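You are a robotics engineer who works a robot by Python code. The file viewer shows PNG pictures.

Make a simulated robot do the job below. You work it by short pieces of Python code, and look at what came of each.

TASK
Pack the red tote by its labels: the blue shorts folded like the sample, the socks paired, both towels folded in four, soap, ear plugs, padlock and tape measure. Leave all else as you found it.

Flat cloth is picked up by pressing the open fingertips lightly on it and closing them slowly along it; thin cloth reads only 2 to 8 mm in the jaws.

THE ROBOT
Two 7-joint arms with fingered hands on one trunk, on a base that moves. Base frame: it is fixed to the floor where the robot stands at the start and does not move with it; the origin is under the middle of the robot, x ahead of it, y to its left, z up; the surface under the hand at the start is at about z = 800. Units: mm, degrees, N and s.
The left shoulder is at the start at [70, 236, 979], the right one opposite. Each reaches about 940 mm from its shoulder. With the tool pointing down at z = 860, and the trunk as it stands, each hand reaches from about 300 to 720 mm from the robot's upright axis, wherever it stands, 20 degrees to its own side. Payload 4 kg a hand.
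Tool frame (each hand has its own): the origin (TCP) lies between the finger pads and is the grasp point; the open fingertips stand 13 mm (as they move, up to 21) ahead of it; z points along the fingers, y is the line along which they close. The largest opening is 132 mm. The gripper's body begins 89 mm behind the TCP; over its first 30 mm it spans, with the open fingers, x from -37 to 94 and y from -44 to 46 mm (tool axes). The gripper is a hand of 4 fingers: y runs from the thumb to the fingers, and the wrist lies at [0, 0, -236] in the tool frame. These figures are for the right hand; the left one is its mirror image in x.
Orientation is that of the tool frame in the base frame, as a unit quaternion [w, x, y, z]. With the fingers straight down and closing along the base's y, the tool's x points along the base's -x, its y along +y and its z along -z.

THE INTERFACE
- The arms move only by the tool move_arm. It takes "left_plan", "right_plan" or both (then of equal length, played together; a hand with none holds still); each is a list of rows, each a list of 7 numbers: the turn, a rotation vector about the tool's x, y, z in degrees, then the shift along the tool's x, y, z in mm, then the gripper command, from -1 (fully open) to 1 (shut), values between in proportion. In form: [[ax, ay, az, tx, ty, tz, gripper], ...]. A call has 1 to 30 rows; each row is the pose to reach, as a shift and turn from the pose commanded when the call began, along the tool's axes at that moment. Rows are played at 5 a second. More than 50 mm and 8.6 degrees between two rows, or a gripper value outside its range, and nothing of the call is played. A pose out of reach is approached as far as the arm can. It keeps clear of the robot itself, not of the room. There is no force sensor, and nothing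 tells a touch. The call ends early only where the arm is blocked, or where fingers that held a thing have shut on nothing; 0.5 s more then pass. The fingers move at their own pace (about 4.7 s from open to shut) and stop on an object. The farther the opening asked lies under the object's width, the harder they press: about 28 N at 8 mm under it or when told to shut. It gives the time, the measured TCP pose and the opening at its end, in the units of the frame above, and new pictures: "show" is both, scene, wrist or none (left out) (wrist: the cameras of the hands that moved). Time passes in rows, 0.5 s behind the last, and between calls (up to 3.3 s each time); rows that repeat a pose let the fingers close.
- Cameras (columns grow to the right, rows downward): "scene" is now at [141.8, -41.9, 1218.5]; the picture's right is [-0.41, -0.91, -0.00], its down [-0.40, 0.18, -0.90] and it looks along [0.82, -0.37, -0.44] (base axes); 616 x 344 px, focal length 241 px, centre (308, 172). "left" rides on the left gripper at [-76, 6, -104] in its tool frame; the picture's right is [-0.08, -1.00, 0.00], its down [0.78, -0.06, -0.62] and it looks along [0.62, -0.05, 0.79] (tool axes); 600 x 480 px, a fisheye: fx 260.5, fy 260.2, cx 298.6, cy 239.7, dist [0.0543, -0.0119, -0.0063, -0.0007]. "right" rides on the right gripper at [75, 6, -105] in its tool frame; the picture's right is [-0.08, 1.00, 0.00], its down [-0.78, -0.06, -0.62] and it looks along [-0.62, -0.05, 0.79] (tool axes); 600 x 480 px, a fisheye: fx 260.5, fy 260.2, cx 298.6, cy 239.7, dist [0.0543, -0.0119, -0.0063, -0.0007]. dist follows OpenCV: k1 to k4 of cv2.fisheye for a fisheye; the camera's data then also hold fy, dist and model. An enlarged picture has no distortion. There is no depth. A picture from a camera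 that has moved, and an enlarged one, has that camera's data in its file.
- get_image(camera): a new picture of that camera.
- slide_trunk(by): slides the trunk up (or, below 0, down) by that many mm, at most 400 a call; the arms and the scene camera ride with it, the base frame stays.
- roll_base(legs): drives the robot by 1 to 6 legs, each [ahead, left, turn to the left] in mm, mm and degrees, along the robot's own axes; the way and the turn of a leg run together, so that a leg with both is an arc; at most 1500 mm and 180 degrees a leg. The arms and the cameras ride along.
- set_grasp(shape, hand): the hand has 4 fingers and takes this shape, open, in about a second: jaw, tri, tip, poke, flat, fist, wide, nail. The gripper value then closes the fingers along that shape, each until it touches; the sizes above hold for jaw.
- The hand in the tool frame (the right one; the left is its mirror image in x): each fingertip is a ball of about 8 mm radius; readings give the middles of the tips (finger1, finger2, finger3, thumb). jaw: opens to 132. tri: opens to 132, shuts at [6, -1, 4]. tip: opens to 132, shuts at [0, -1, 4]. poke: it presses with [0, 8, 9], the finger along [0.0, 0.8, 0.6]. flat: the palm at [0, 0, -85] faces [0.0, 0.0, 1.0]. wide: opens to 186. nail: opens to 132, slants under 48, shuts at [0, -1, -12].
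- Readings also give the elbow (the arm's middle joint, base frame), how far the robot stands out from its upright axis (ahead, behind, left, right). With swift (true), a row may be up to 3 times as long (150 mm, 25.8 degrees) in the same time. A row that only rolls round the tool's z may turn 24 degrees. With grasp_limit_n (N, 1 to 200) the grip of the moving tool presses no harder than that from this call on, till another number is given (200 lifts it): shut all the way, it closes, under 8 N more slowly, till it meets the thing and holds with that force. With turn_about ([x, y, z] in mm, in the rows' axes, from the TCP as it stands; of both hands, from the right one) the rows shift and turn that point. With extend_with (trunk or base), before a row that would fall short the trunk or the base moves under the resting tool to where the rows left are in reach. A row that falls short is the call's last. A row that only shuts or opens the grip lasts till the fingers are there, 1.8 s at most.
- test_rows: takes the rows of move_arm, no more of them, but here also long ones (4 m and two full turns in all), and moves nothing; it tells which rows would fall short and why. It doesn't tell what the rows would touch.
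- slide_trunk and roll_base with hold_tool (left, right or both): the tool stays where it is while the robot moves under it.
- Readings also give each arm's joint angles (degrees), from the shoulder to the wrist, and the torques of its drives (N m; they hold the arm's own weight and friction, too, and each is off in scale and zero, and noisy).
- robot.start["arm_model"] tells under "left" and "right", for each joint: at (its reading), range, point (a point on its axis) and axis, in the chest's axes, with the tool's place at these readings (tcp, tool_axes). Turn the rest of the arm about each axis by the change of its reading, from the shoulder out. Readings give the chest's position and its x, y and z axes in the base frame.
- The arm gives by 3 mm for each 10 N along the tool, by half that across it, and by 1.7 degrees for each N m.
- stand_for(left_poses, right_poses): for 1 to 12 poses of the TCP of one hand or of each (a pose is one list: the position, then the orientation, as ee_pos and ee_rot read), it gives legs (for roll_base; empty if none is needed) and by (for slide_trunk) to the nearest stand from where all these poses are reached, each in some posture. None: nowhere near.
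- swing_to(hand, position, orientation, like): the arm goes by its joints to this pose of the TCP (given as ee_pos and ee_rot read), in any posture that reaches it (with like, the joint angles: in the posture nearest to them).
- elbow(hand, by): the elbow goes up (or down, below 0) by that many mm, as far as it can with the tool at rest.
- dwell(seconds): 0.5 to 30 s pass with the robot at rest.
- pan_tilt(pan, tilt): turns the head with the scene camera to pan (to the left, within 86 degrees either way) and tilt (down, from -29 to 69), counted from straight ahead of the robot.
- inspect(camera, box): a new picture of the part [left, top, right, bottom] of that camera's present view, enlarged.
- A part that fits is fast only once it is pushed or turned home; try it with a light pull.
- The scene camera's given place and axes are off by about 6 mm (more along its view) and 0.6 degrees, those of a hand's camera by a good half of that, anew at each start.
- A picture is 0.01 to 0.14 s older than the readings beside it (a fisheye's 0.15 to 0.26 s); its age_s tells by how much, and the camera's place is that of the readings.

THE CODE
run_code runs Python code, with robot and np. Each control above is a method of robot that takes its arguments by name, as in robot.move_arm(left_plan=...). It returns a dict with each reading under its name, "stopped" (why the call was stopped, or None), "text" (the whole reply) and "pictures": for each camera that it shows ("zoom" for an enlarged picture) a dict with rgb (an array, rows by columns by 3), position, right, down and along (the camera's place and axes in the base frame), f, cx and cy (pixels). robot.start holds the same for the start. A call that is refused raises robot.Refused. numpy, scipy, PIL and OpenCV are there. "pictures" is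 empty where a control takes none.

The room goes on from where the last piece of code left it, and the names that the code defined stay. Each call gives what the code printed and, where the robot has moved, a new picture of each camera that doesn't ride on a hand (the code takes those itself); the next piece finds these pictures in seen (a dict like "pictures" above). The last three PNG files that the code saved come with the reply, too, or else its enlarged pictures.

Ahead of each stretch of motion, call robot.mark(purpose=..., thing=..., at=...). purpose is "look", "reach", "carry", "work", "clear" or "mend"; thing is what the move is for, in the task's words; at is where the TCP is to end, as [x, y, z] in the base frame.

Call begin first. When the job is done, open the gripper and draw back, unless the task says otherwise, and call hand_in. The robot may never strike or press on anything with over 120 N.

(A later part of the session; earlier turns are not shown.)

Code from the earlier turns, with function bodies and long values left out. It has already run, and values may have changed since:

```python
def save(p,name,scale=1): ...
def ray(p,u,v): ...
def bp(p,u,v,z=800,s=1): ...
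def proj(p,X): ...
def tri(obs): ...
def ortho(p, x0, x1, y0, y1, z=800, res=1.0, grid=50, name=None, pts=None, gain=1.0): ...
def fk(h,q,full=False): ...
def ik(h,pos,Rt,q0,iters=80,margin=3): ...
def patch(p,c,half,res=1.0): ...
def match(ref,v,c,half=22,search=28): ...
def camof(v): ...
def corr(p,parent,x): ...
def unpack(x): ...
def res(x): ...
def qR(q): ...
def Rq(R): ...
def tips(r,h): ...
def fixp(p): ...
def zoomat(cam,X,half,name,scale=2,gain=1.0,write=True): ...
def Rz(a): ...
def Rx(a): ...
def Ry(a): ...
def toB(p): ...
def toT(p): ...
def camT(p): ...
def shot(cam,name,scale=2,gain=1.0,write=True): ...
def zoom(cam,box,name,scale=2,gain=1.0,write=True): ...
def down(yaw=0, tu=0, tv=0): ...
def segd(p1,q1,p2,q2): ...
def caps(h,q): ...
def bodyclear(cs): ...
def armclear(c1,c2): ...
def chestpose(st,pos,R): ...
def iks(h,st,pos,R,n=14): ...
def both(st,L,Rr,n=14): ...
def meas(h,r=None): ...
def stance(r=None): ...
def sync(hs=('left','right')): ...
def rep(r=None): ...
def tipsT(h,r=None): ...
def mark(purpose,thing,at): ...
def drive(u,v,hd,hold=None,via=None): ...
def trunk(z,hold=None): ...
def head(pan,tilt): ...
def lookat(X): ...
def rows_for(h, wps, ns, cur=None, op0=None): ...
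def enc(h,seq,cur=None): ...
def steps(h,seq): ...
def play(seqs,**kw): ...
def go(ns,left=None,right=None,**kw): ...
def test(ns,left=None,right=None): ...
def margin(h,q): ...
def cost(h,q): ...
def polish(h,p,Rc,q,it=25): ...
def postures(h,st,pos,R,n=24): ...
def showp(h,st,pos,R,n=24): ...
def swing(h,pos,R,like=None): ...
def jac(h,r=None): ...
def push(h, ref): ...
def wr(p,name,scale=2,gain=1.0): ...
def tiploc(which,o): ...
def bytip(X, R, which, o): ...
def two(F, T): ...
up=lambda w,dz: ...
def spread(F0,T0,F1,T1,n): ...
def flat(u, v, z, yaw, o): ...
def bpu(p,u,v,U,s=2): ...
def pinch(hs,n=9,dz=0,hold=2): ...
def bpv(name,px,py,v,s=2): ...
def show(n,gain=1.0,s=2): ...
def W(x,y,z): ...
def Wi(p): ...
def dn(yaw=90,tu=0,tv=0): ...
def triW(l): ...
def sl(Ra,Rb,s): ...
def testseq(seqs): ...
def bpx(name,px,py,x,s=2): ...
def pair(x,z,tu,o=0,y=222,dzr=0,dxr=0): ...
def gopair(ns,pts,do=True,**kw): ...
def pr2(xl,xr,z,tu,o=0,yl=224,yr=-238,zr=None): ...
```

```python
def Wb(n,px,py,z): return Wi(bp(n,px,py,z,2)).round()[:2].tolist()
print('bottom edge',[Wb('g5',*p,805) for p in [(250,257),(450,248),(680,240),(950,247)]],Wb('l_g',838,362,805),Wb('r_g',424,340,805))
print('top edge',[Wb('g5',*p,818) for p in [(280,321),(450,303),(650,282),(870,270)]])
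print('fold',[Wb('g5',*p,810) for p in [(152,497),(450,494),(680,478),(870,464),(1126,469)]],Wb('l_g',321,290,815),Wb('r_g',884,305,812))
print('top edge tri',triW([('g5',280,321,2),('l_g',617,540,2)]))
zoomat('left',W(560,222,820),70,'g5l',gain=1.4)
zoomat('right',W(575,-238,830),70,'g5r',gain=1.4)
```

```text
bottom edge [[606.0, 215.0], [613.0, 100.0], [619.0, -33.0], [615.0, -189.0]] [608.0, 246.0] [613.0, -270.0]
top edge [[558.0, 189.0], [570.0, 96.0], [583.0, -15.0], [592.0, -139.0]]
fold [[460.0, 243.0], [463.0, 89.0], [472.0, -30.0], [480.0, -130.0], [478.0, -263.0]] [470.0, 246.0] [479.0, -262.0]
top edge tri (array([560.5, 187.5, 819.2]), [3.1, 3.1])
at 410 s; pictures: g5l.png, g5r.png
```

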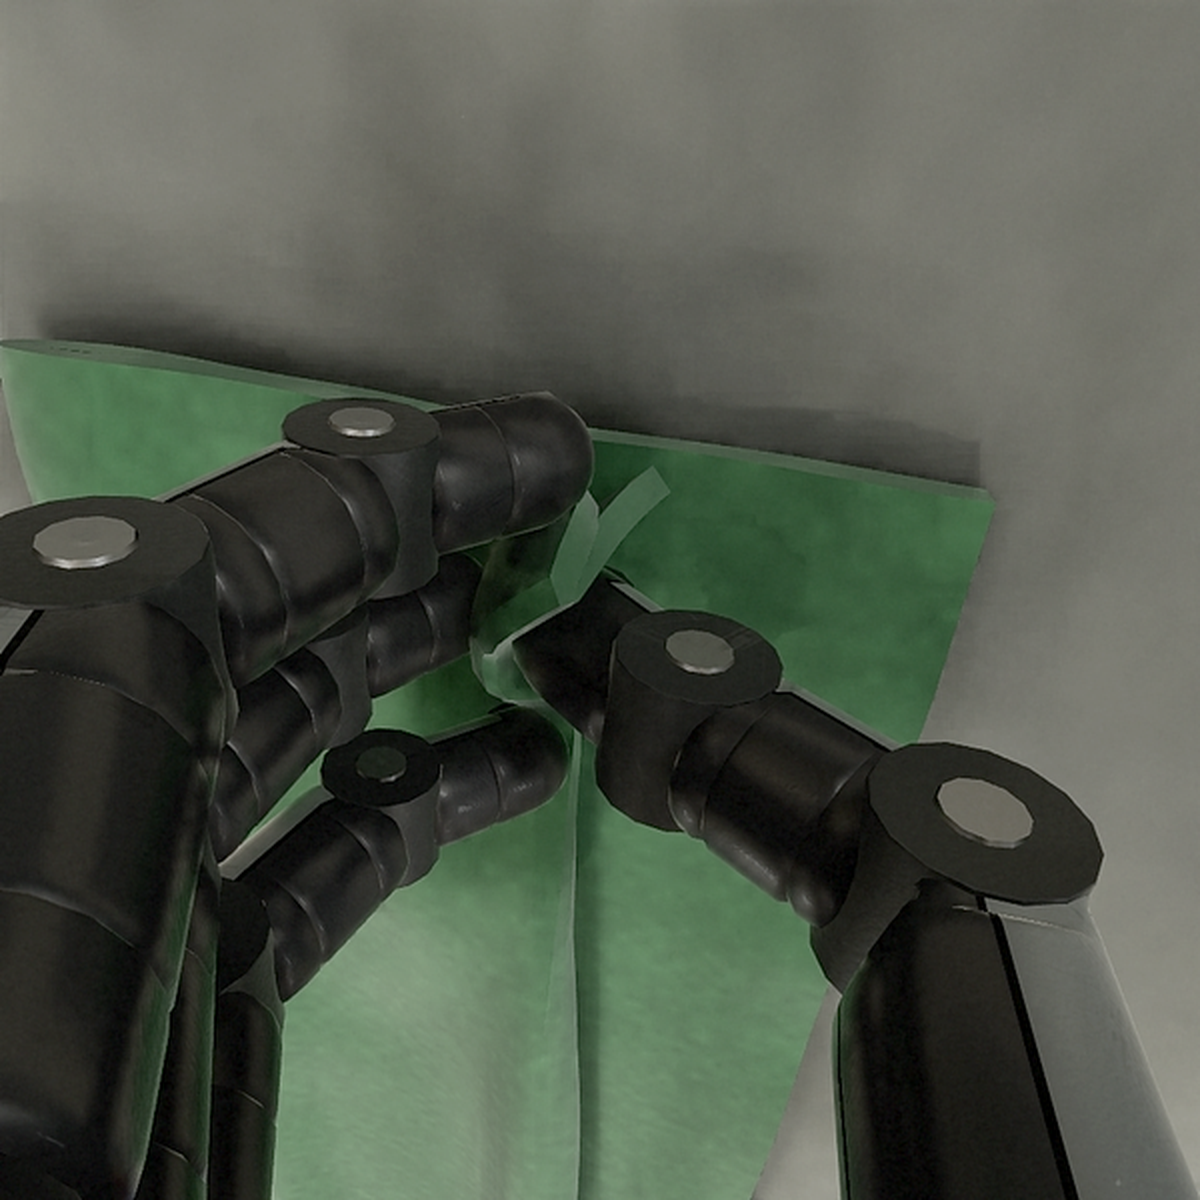

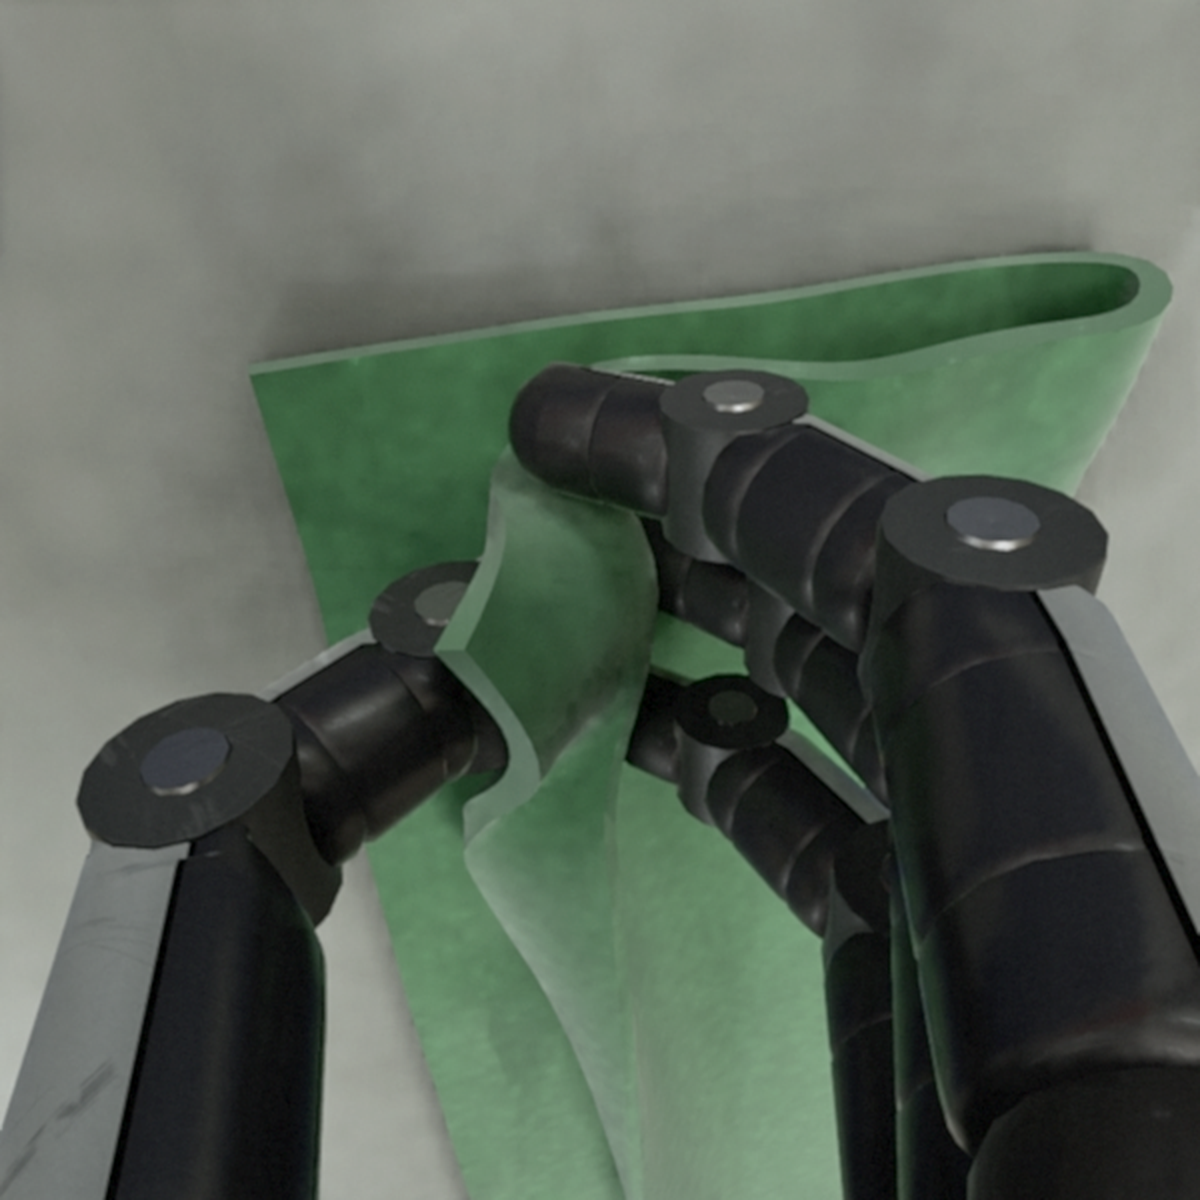

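```python
mark('mend','green towel',W(566,-240,876))
gopair([5],[pr2(552,566,878,-14,yl=226,yr=-240)])
rep()
zoomat('scene',W(540,0,840),330,'g5',gain=1.6)
shot('right','r_g',gain=1.3); shot('left','l_g',gain=1.3)
```

```text
left max step [12.7  0. ]
right max step [12.8  0. ]
every row is in reach
left fingertips at the last pose, as now bent (base frame): [[753.0, 352.0, 875.0], [735.0, 334.0, 875.0], [738.0, 308.0, 876.0], [753.0, 327.0, 876.0]]
right fingertips at the last pose, as now bent (base frame): [[571.0, -129.0, 877.0], [567.0, -102.0, 875.0], [588.0, -86.0, 874.0], [584.0, -109.0, 876.0]]
t 411.1 stopped None stance [ 178.2  322.3  -27.5 1401.7]
 left [772.7 266.1 877.6] open 1.2 d=[ 0.4 -1.8 -0.4] dR=[ 0.2  0.1 -0. ] q [82, 19, -122, 59, -66, 20, -47] tq [22.2, 2.0, 4.5, -2.5]
 right [ 571.3 -151.1  876.8] open 0.0 d=[ 1.8  0.8 -1.2] dR=[ 0.3 -0.1 -0.2] q [79, 17, -120, 50, -71, 18, -53] tq [28.5, 3.0, 4.8, -3.0]
at 412 s; pictures: scene, g5.png, r_g.png, l_g.png
```

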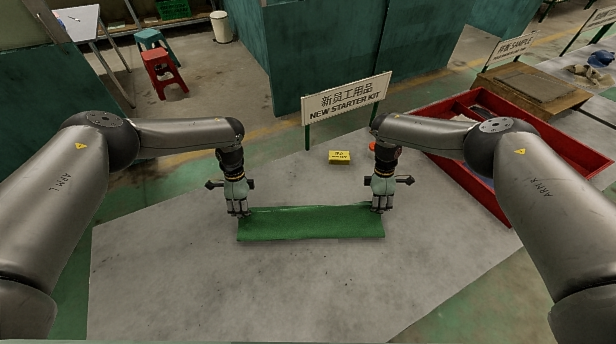

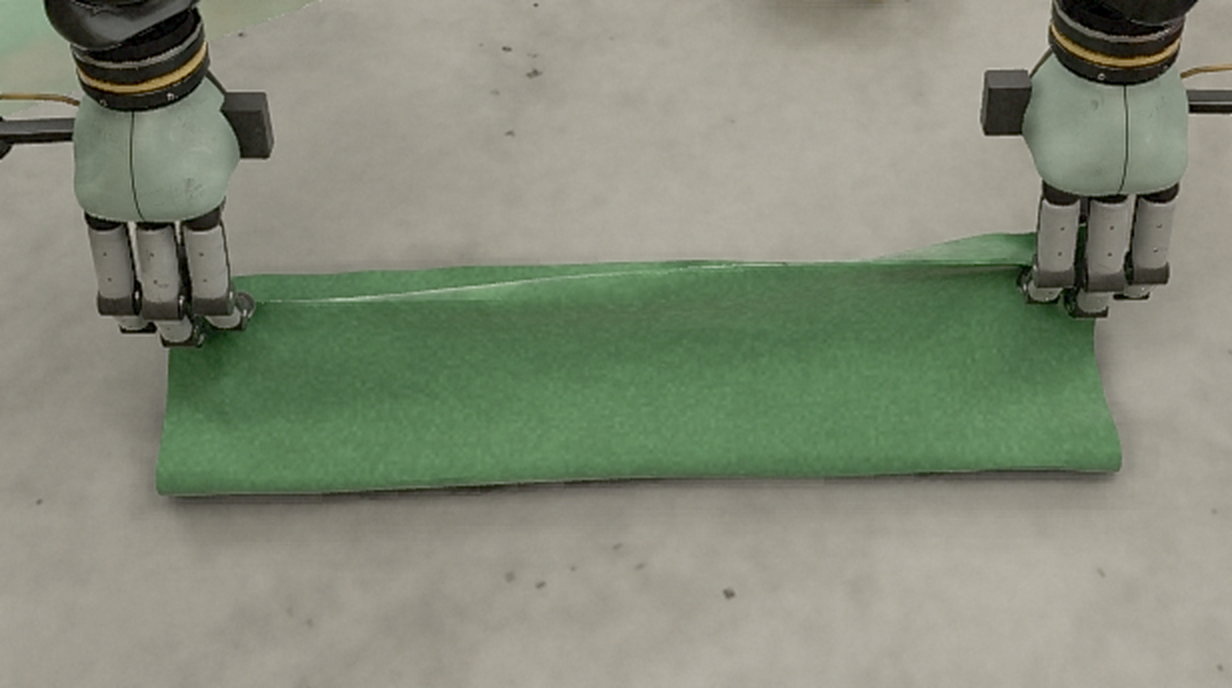

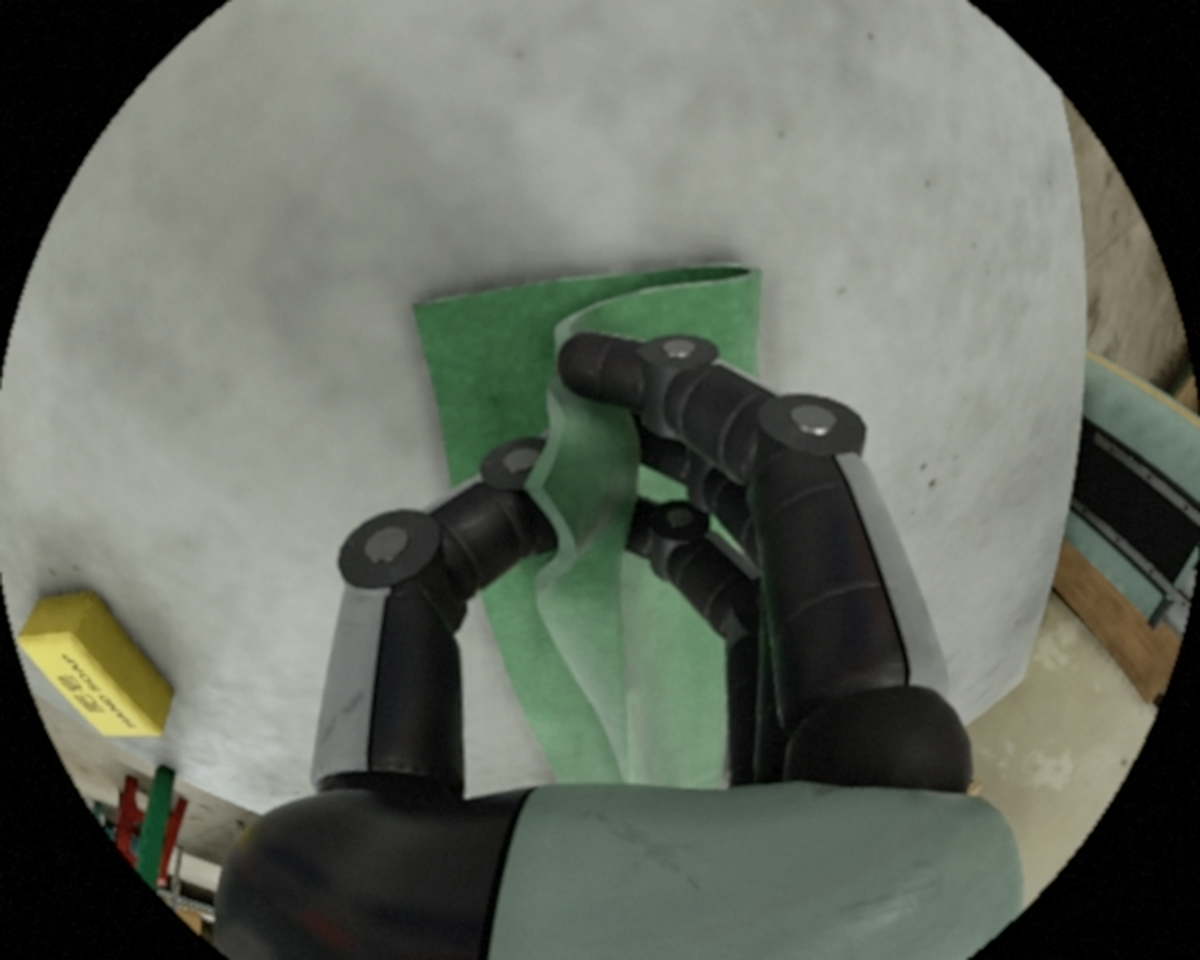

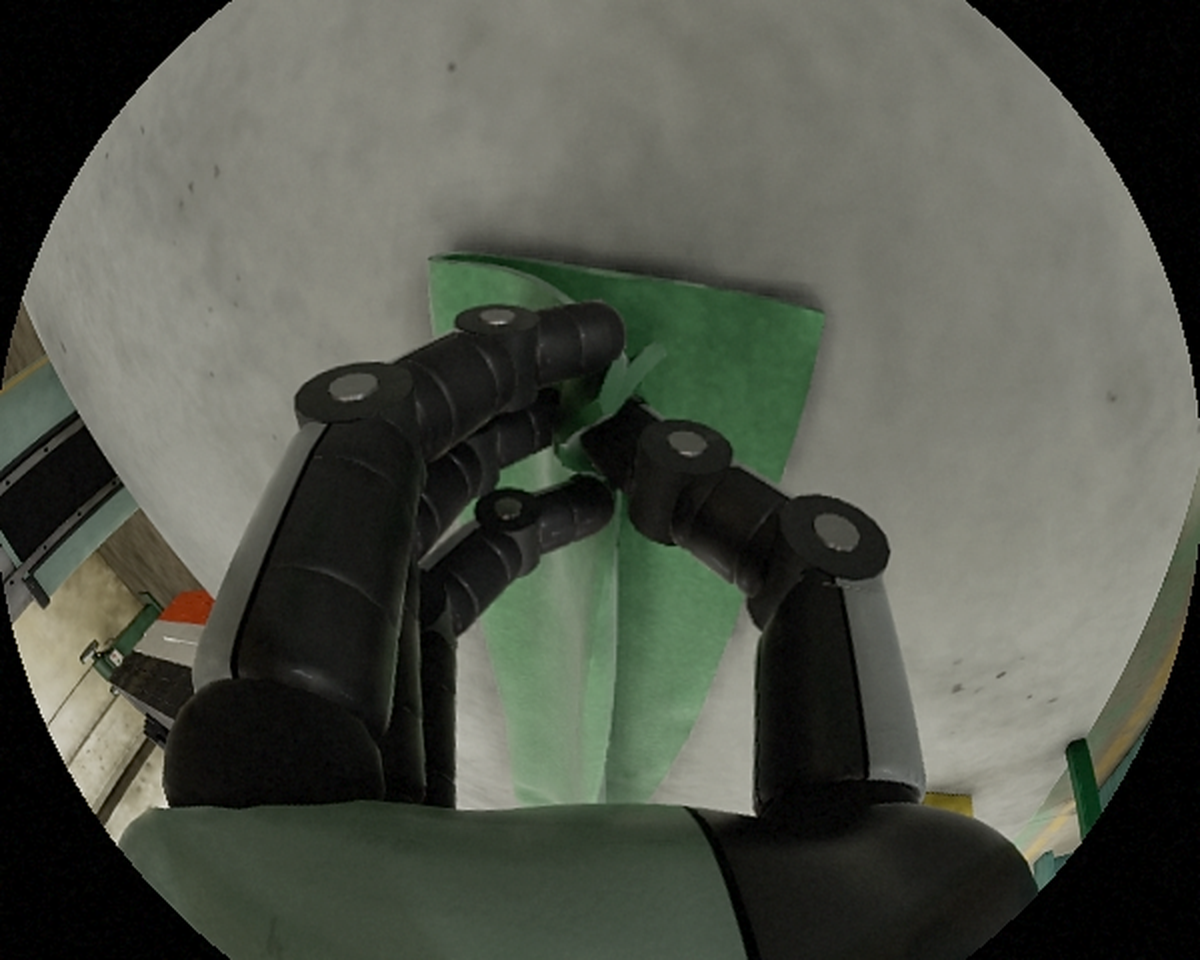

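```python
gopair([6],[((W(572,214,880),dn(90,20,0),0),(W(578,-230,880),dn(90,-12,-3),0))])
rep()
zoomat('scene',W(540,0,840),330,'g5',gain=1.6)
shot('right','r_g',gain=1.3); shot('left','l_g',gain=1.3)
```

```text
left max step [4.9 7.1]
right max step [3.3 0.4]
every row is in reach
left fingertips at the last pose, as now bent (base frame): [[769.0, 332.0, 874.0], [753.0, 314.0, 868.0], [753.0, 289.0, 877.0], [767.0, 308.0, 880.0]]
right fingertips at the last pose, as now bent (base frame): [[586.0, -124.0, 879.0], [582.0, -98.0, 876.0], [602.0, -81.0, 876.0], [599.0, -105.0, 878.0]]
t 413.2 stopped None stance [ 178.2  322.3  -27.5 1401.7]
 left [785.3 248.4 879.6] open 0.8 d=[ 0.9  0.3 -0.4] dR=[ 0.1  0.  -0.1] q [82, 37, -120, 95, -43, -26, -37] tq [18.4, 0.4, 7.5, 0.4]
 right [ 586.  -149.2  879.3] open 0.0 d=[ 1.3 -0.6 -0.7] dR=[-0.1  0.3 -0.3] q [80, 15, -120, 49, -70, 18, -53] tq [27.7, 1.3, 6.8, -1.8]
at 413 s; pictures: scene, g5.png, r_g.png, l_g.png
```

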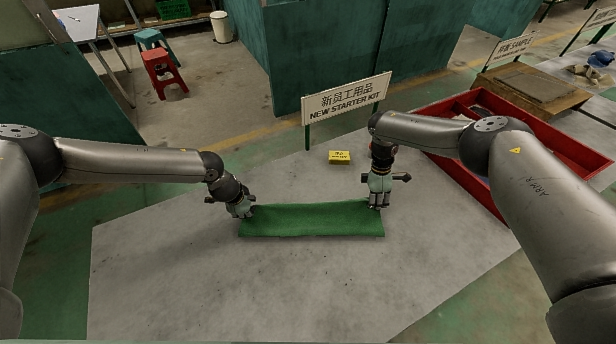

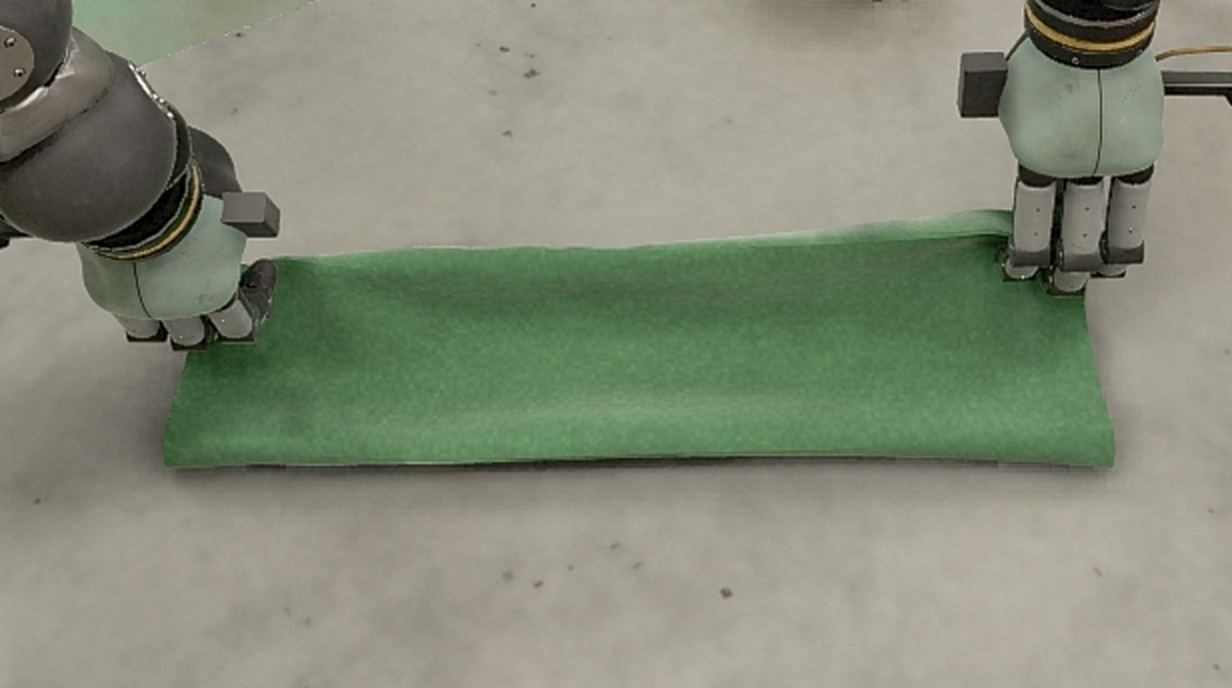

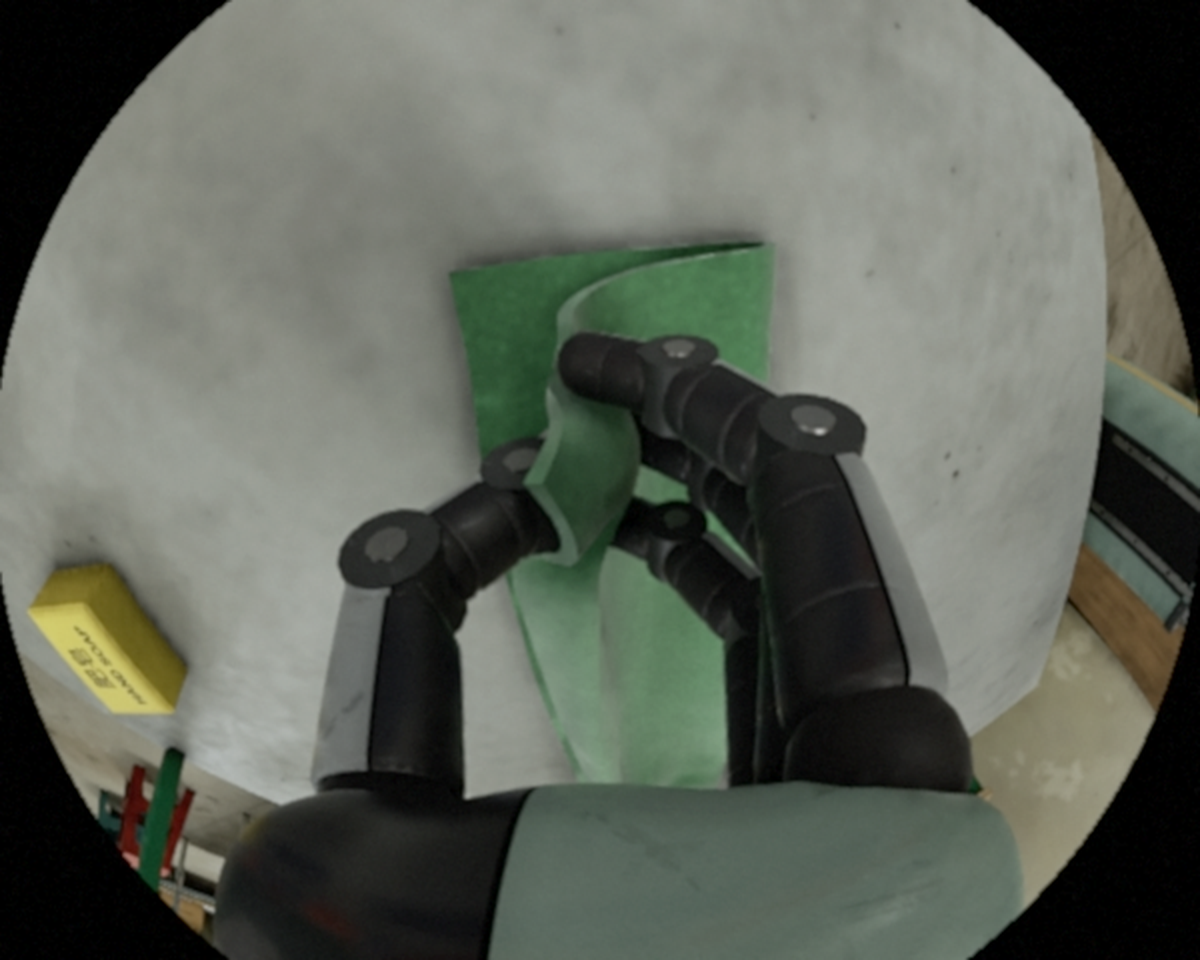

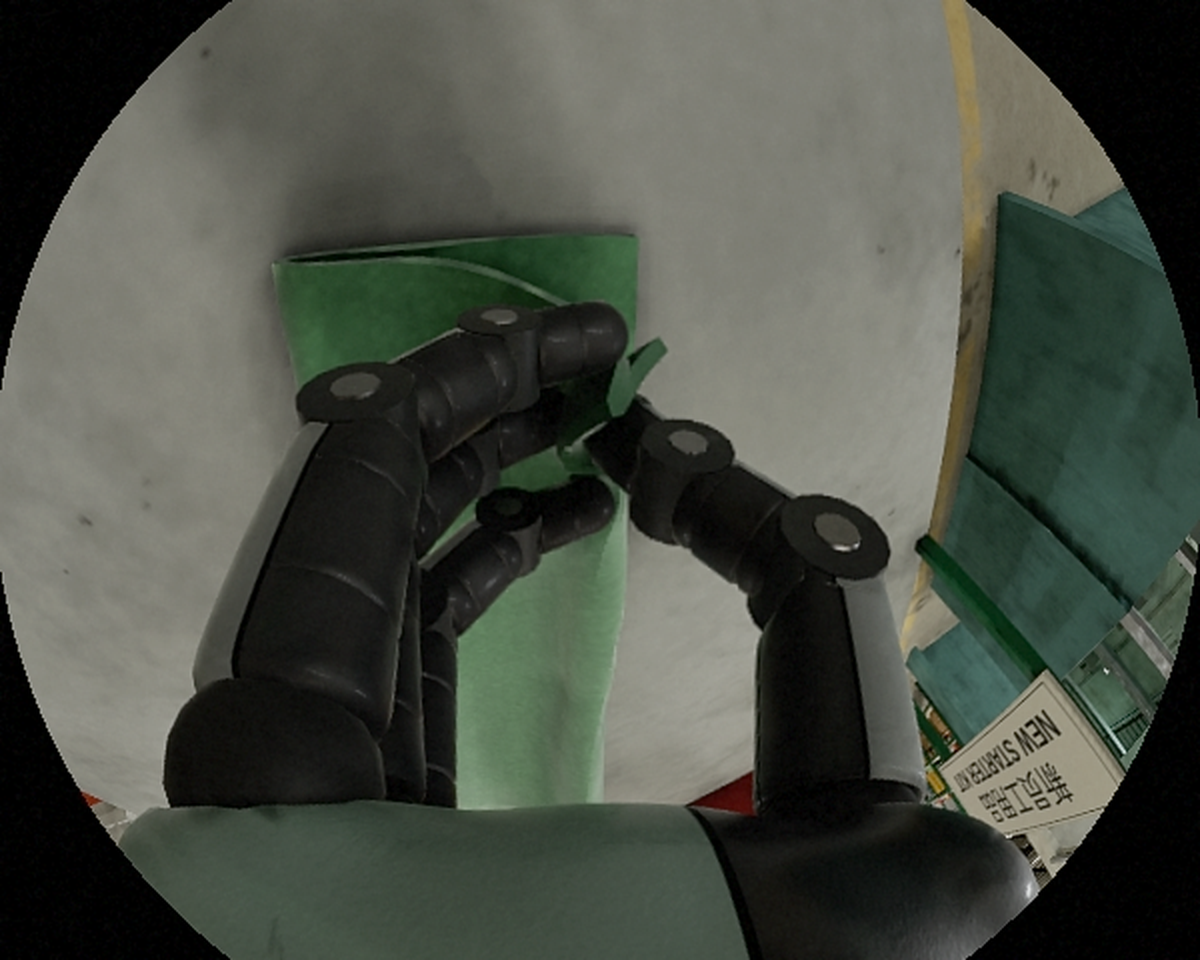

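```python
print('A',Wb('l_g',637,236,805),'D',Wb('r_g',451,273,805),'folds',Wb('l_g',274,265,812),Wb('r_g',774,245,812))
for px in [(290,258),(420,246),(600,249),(800,233),(980,211)]:
    print(px,[Wb('g5',*px,z) for z in (805,840,855,870)])
for px in [(625,560),(618,640),(605,740)]:
    print('l',px,[Wb('l_g',*px,z) for z in (805,840,855,870)])
for px in [(512,575),(540,680),(578,775)]:
    print('r',px,[Wb('r_g',*px,z) for z in (805,840,855,870)])
zoomat('left',W(585,100,850),130,'g5l',gain=1.2)
zoomat('right',W(595,-130,850),130,'g5r',gain=1.2)
```

```text
A [611.0, 244.0] D [613.0, -270.0] folds [495.0, 244.0] [497.0, -266.0]
(290, 258) [[620.0, 195.0], [598.0, 187.0], [589.0, 183.0], [580.0, 179.0]]
(420, 246) [[628.0, 119.0], [607.0, 114.0], [597.0, 112.0], [588.0, 109.0]]
(600, 249) [[627.0, 12.0], [605.0, 11.0], [596.0, 11.0], [586.0, 11.0]]
(800, 233) [[639.0, -108.0], [616.0, -103.0], [607.0, -101.0], [597.0, -99.0]]
(980, 211) [[655.0, -218.0], [632.0, -208.0], [622.0, -204.0], [612.0, -200.0]]
l (625, 560) [[627.0, 79.0], [607.0, 122.0], [599.0, 140.0], [590.0, 158.0]]
l (618, 640) [[632.0, -0.0], [611.0, 59.0], [603.0, 85.0], [594.0, 110.0]]
l (605, 740) [[640.0, -170.0], [618.0, -75.0], [608.0, -34.0], [599.0, 7.0]]
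r (512, 575) [[619.0, -129.0], [615.0, -162.0], [613.0, -176.0], [611.0, -190.0]]
r (540, 680) [[622.0, -39.0], [617.0, -90.0], [615.0, -111.0], [613.0, -133.0]]
r (578, 775) [[618.0, 106.0], [614.0, 28.0], [612.0, -5.0], [610.0, -39.0]]
at 413 s; pictures: g5l.png, g5r.png
```

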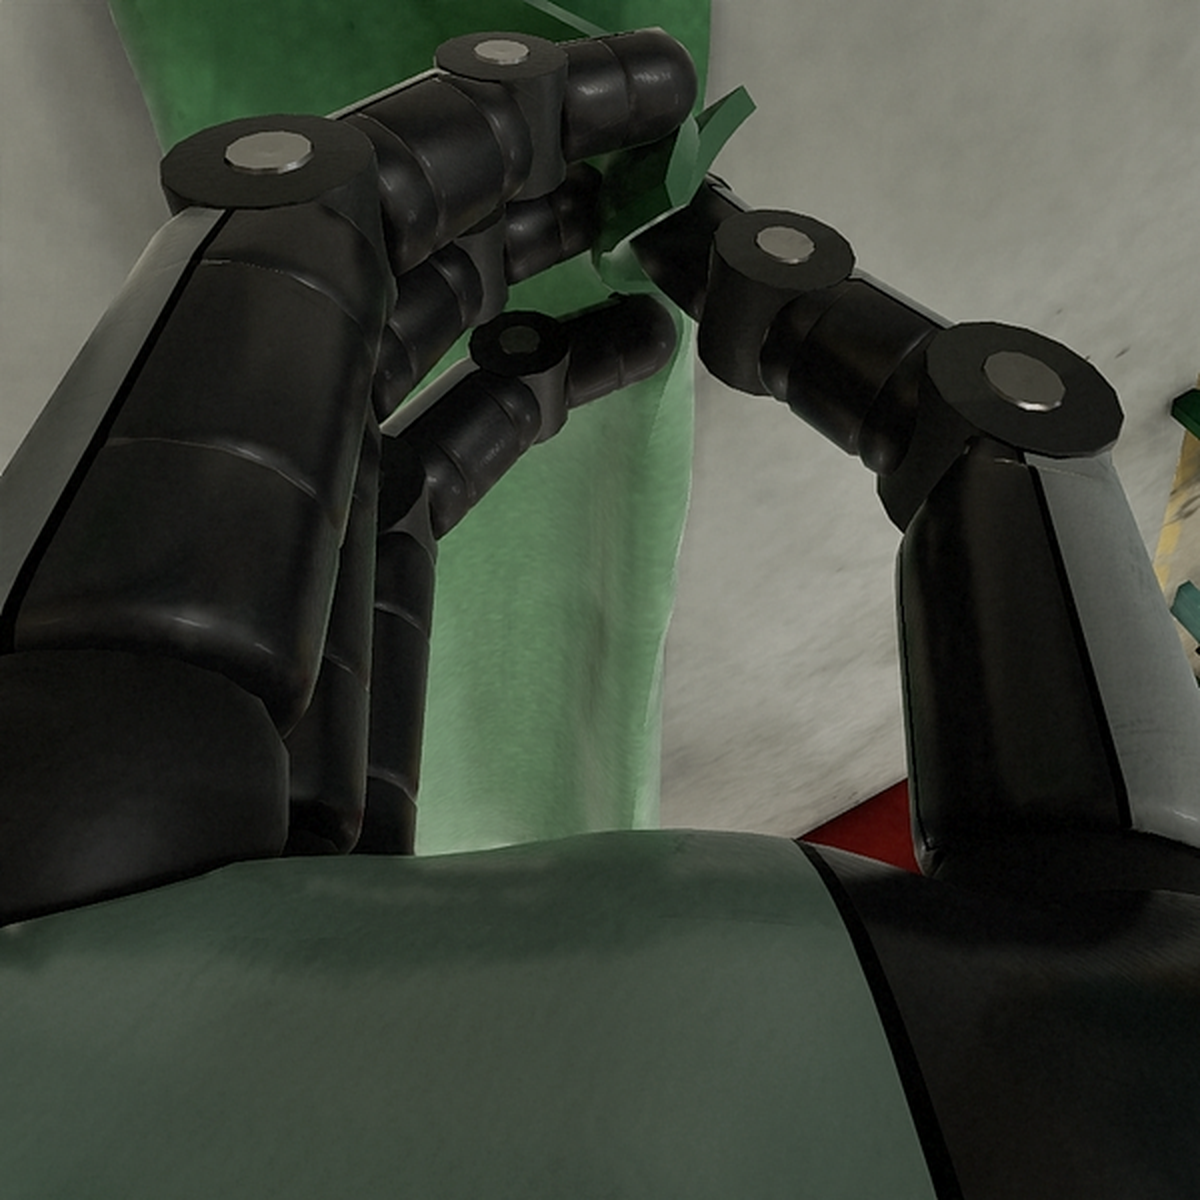

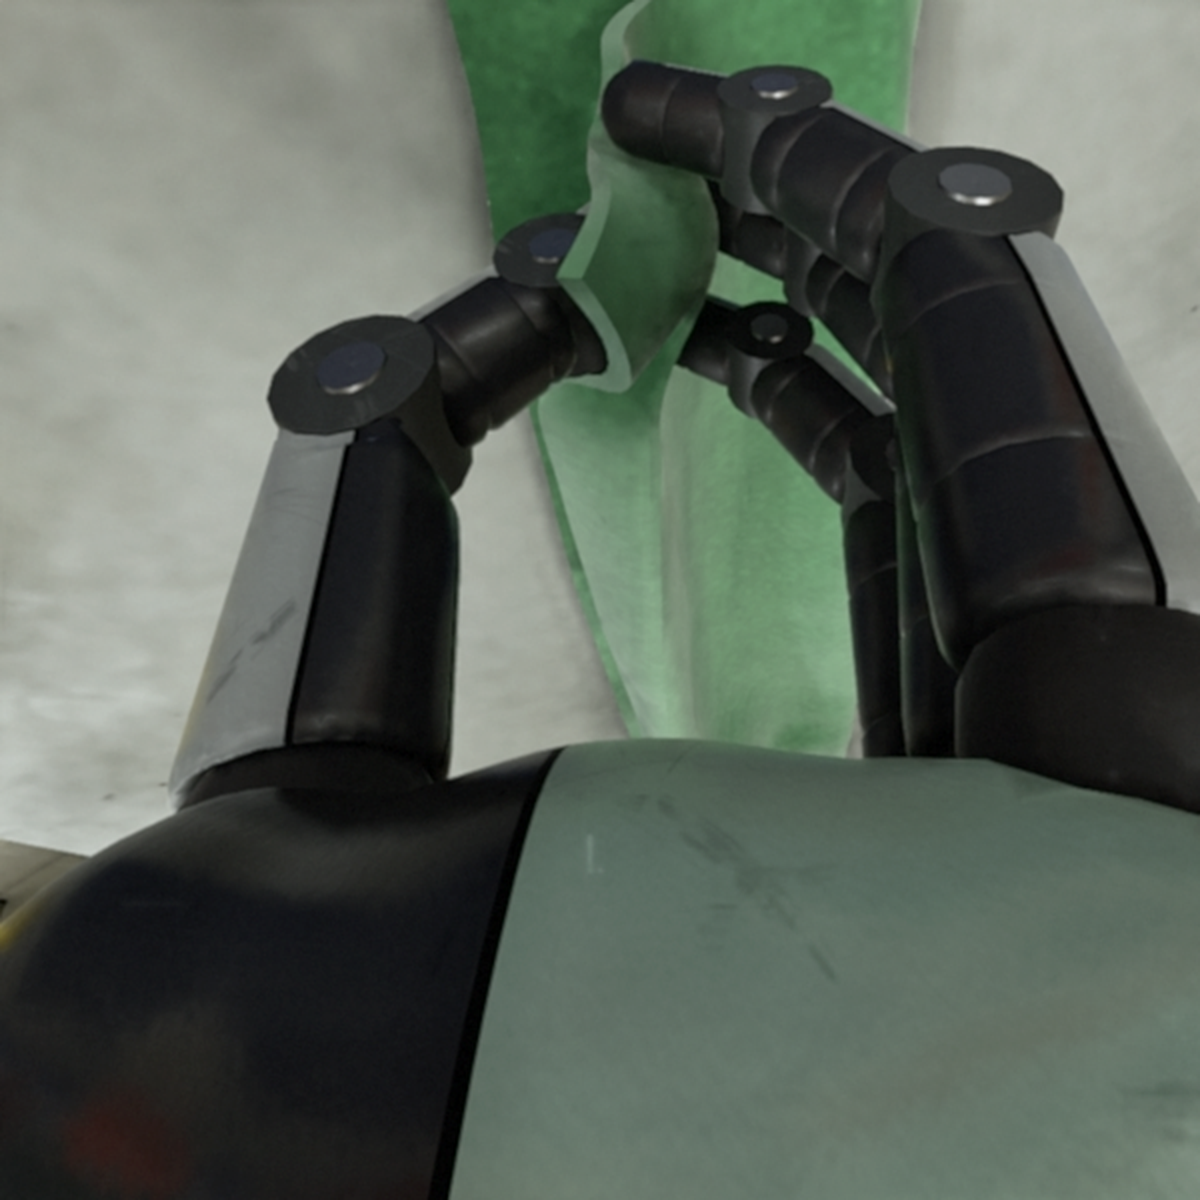

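```python
mark('work','green towel',W(574,-234,826))
gopair([4,6],[((W(588,216,850),dn(90,18,0),0),(W(586,-231,852),dn(90,-10,-3),0)),((W(568,219,826),dn(90,10,0),0),(W(574,-234,828),dn(90,-12,-3),0))])
rep()
zoomat('scene',W(540,0,820),330,'g5',gain=1.6)
shot('right','r_g',gain=1.3); shot('left','l_g',gain=1.3)
```

```text
left max step [10.8  1.8]
right max step [8.7 0.8]
every row is in reach
left fingertips at the last pose, as now bent (base frame): [[768.0, 338.0, 822.0], [749.0, 321.0, 816.0], [751.0, 295.0, 823.0], [767.0, 314.0, 824.0]]
right fingertips at the last pose, as now bent (base frame): [[580.0, -126.0, 827.0], [577.0, -100.0, 824.0], [597.0, -84.0, 824.0], [593.0, -107.0, 826.0]]
t 416.4 stopped None stance [ 178.3  322.3  -27.5 1401.7]
 left [784.1 254.  827.2] open 1.0 d=[ 1.  -0.3  1.2] dR=[ 0.   0.1 -0.1] q [77, 31, -120, 80, -46, -13, -40] tq [18.0, 1.8, 5.8, -0.2]
 right [ 579.9 -151.   827.9] open 0.0 d=[ 0.6 -0.7 -0.1] dR=[-0.1 -0.1 -0.3] q [74, 12, -122, 40, -66, 19, -55] tq [28.0, 2.3, 4.9, -2.6]
at 416 s; pictures: scene, g5.png, r_g.png, l_g.png
```

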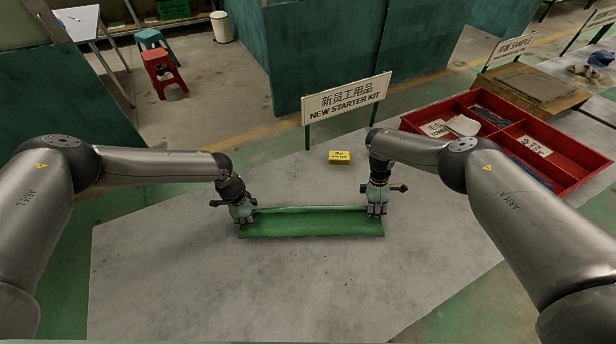

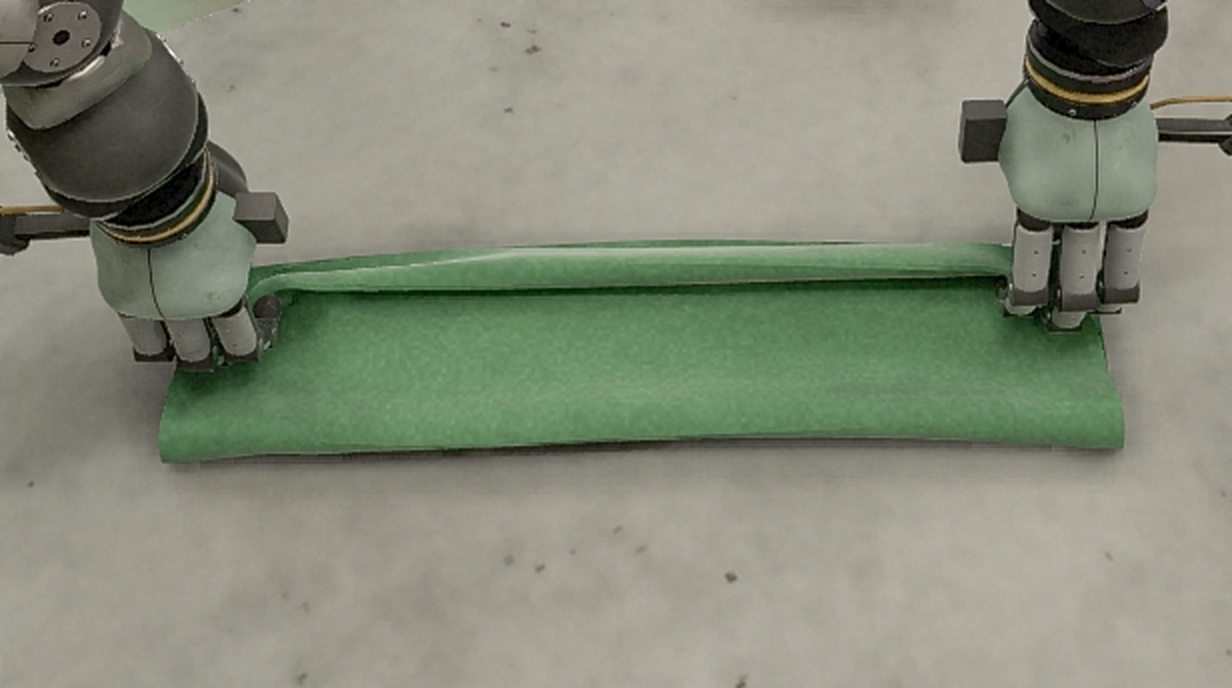

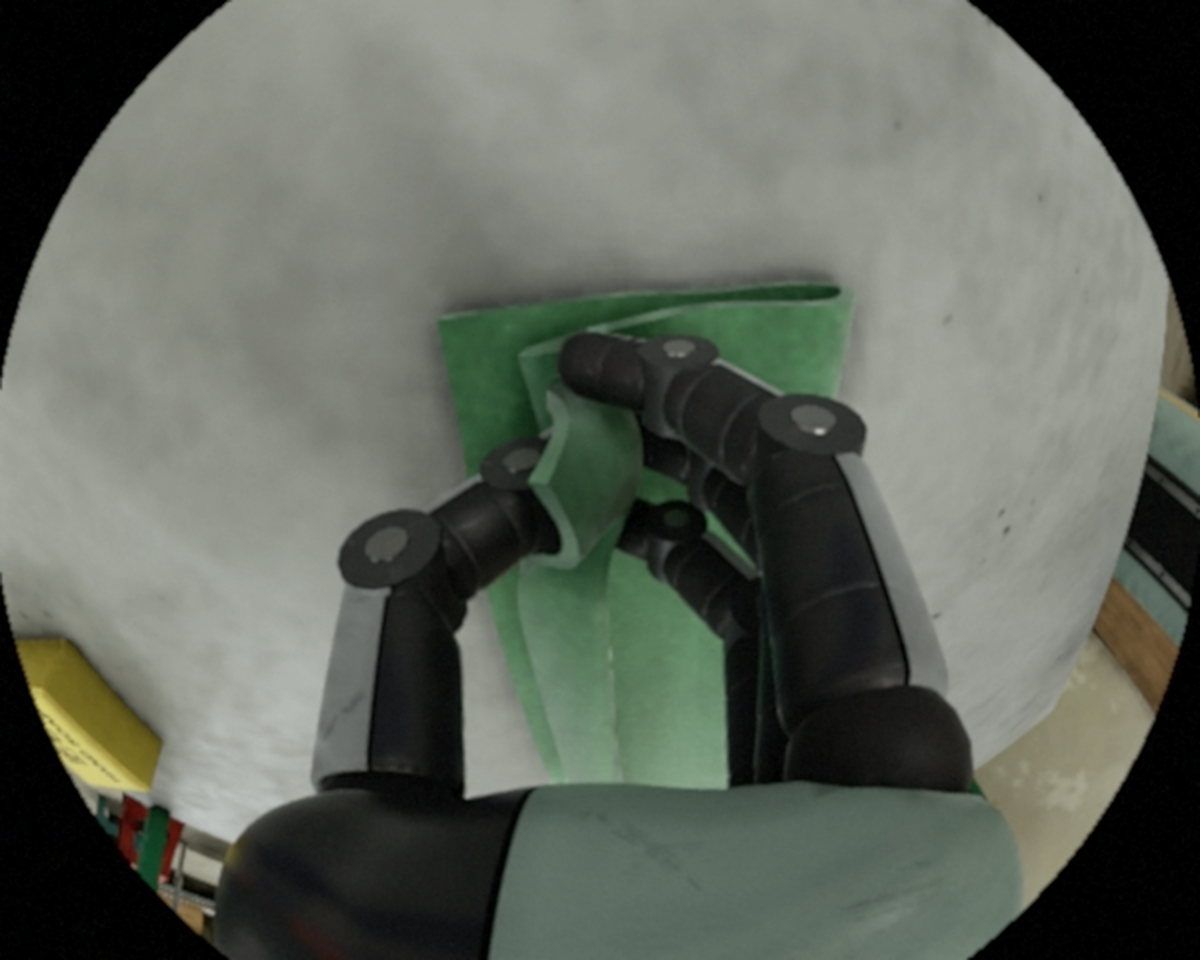

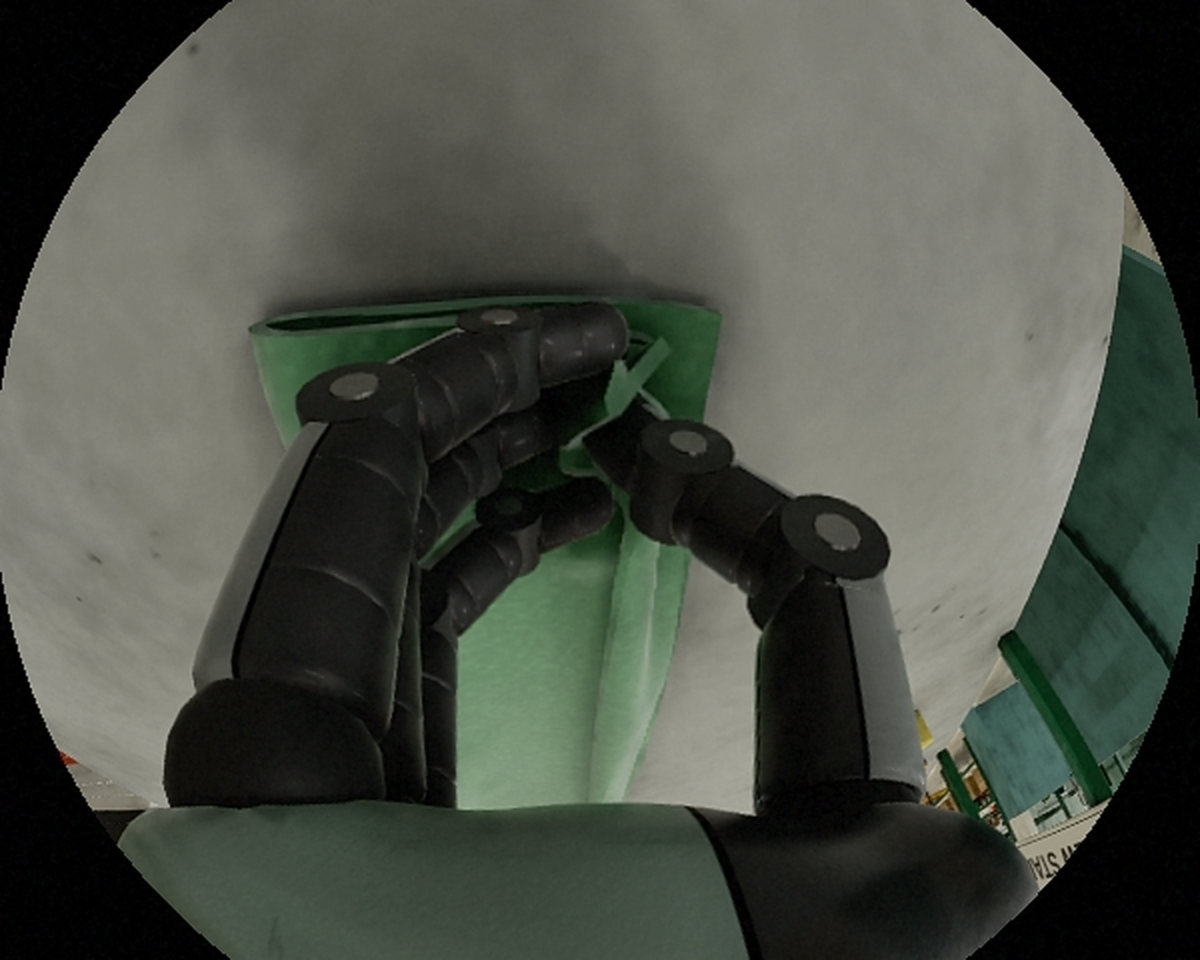

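```python
gopair([4],[((W(584,220,826),dn(90,2,0),0),(W(588,-235,827),dn(90,-10,-3),0))])
rep()
zoomat('scene',W(540,0,820),330,'g5',gain=1.6)
shot('right','r_g',gain=1.3); shot('left','l_g',gain=1.3)
```

```text
left max step [4.8 2.4]
right max step [4.2 0.6]
every row is in reach
left fingertips at the last pose, as now bent (base frame): [[782.0, 333.0, 822.0], [763.0, 316.0, 818.0], [765.0, 290.0, 823.0], [782.0, 308.0, 825.0]]
right fingertips at the last pose, as now bent (base frame): [[593.0, -133.0, 826.0], [590.0, -106.0, 823.0], [611.0, -90.0, 823.0], [606.0, -113.0, 825.0]]
t 417.6 stopped None stance [ 178.2  322.3  -27.5 1401.7]
 left [797.7 248.1 827.3] open 1.2 d=[-0.1  0.3  1.3] dR=[ 0.1  0.3 -0. ] q [76, 24, -119, 66, -52, 0, -44] tq [20.1, 1.5, 5.6, -0.9]
 right [ 591.5 -159.1  826.5] open 0.0 d=[ 0.3 -1.5 -0.5] dR=[-0.1  0.3 -0.2] q [73, 10, -123, 36, -64, 20, -56] tq [28.8, 2.1, 5.2, -2.6]
at 418 s; pictures: scene, g5.png, r_g.png, l_g.png
```

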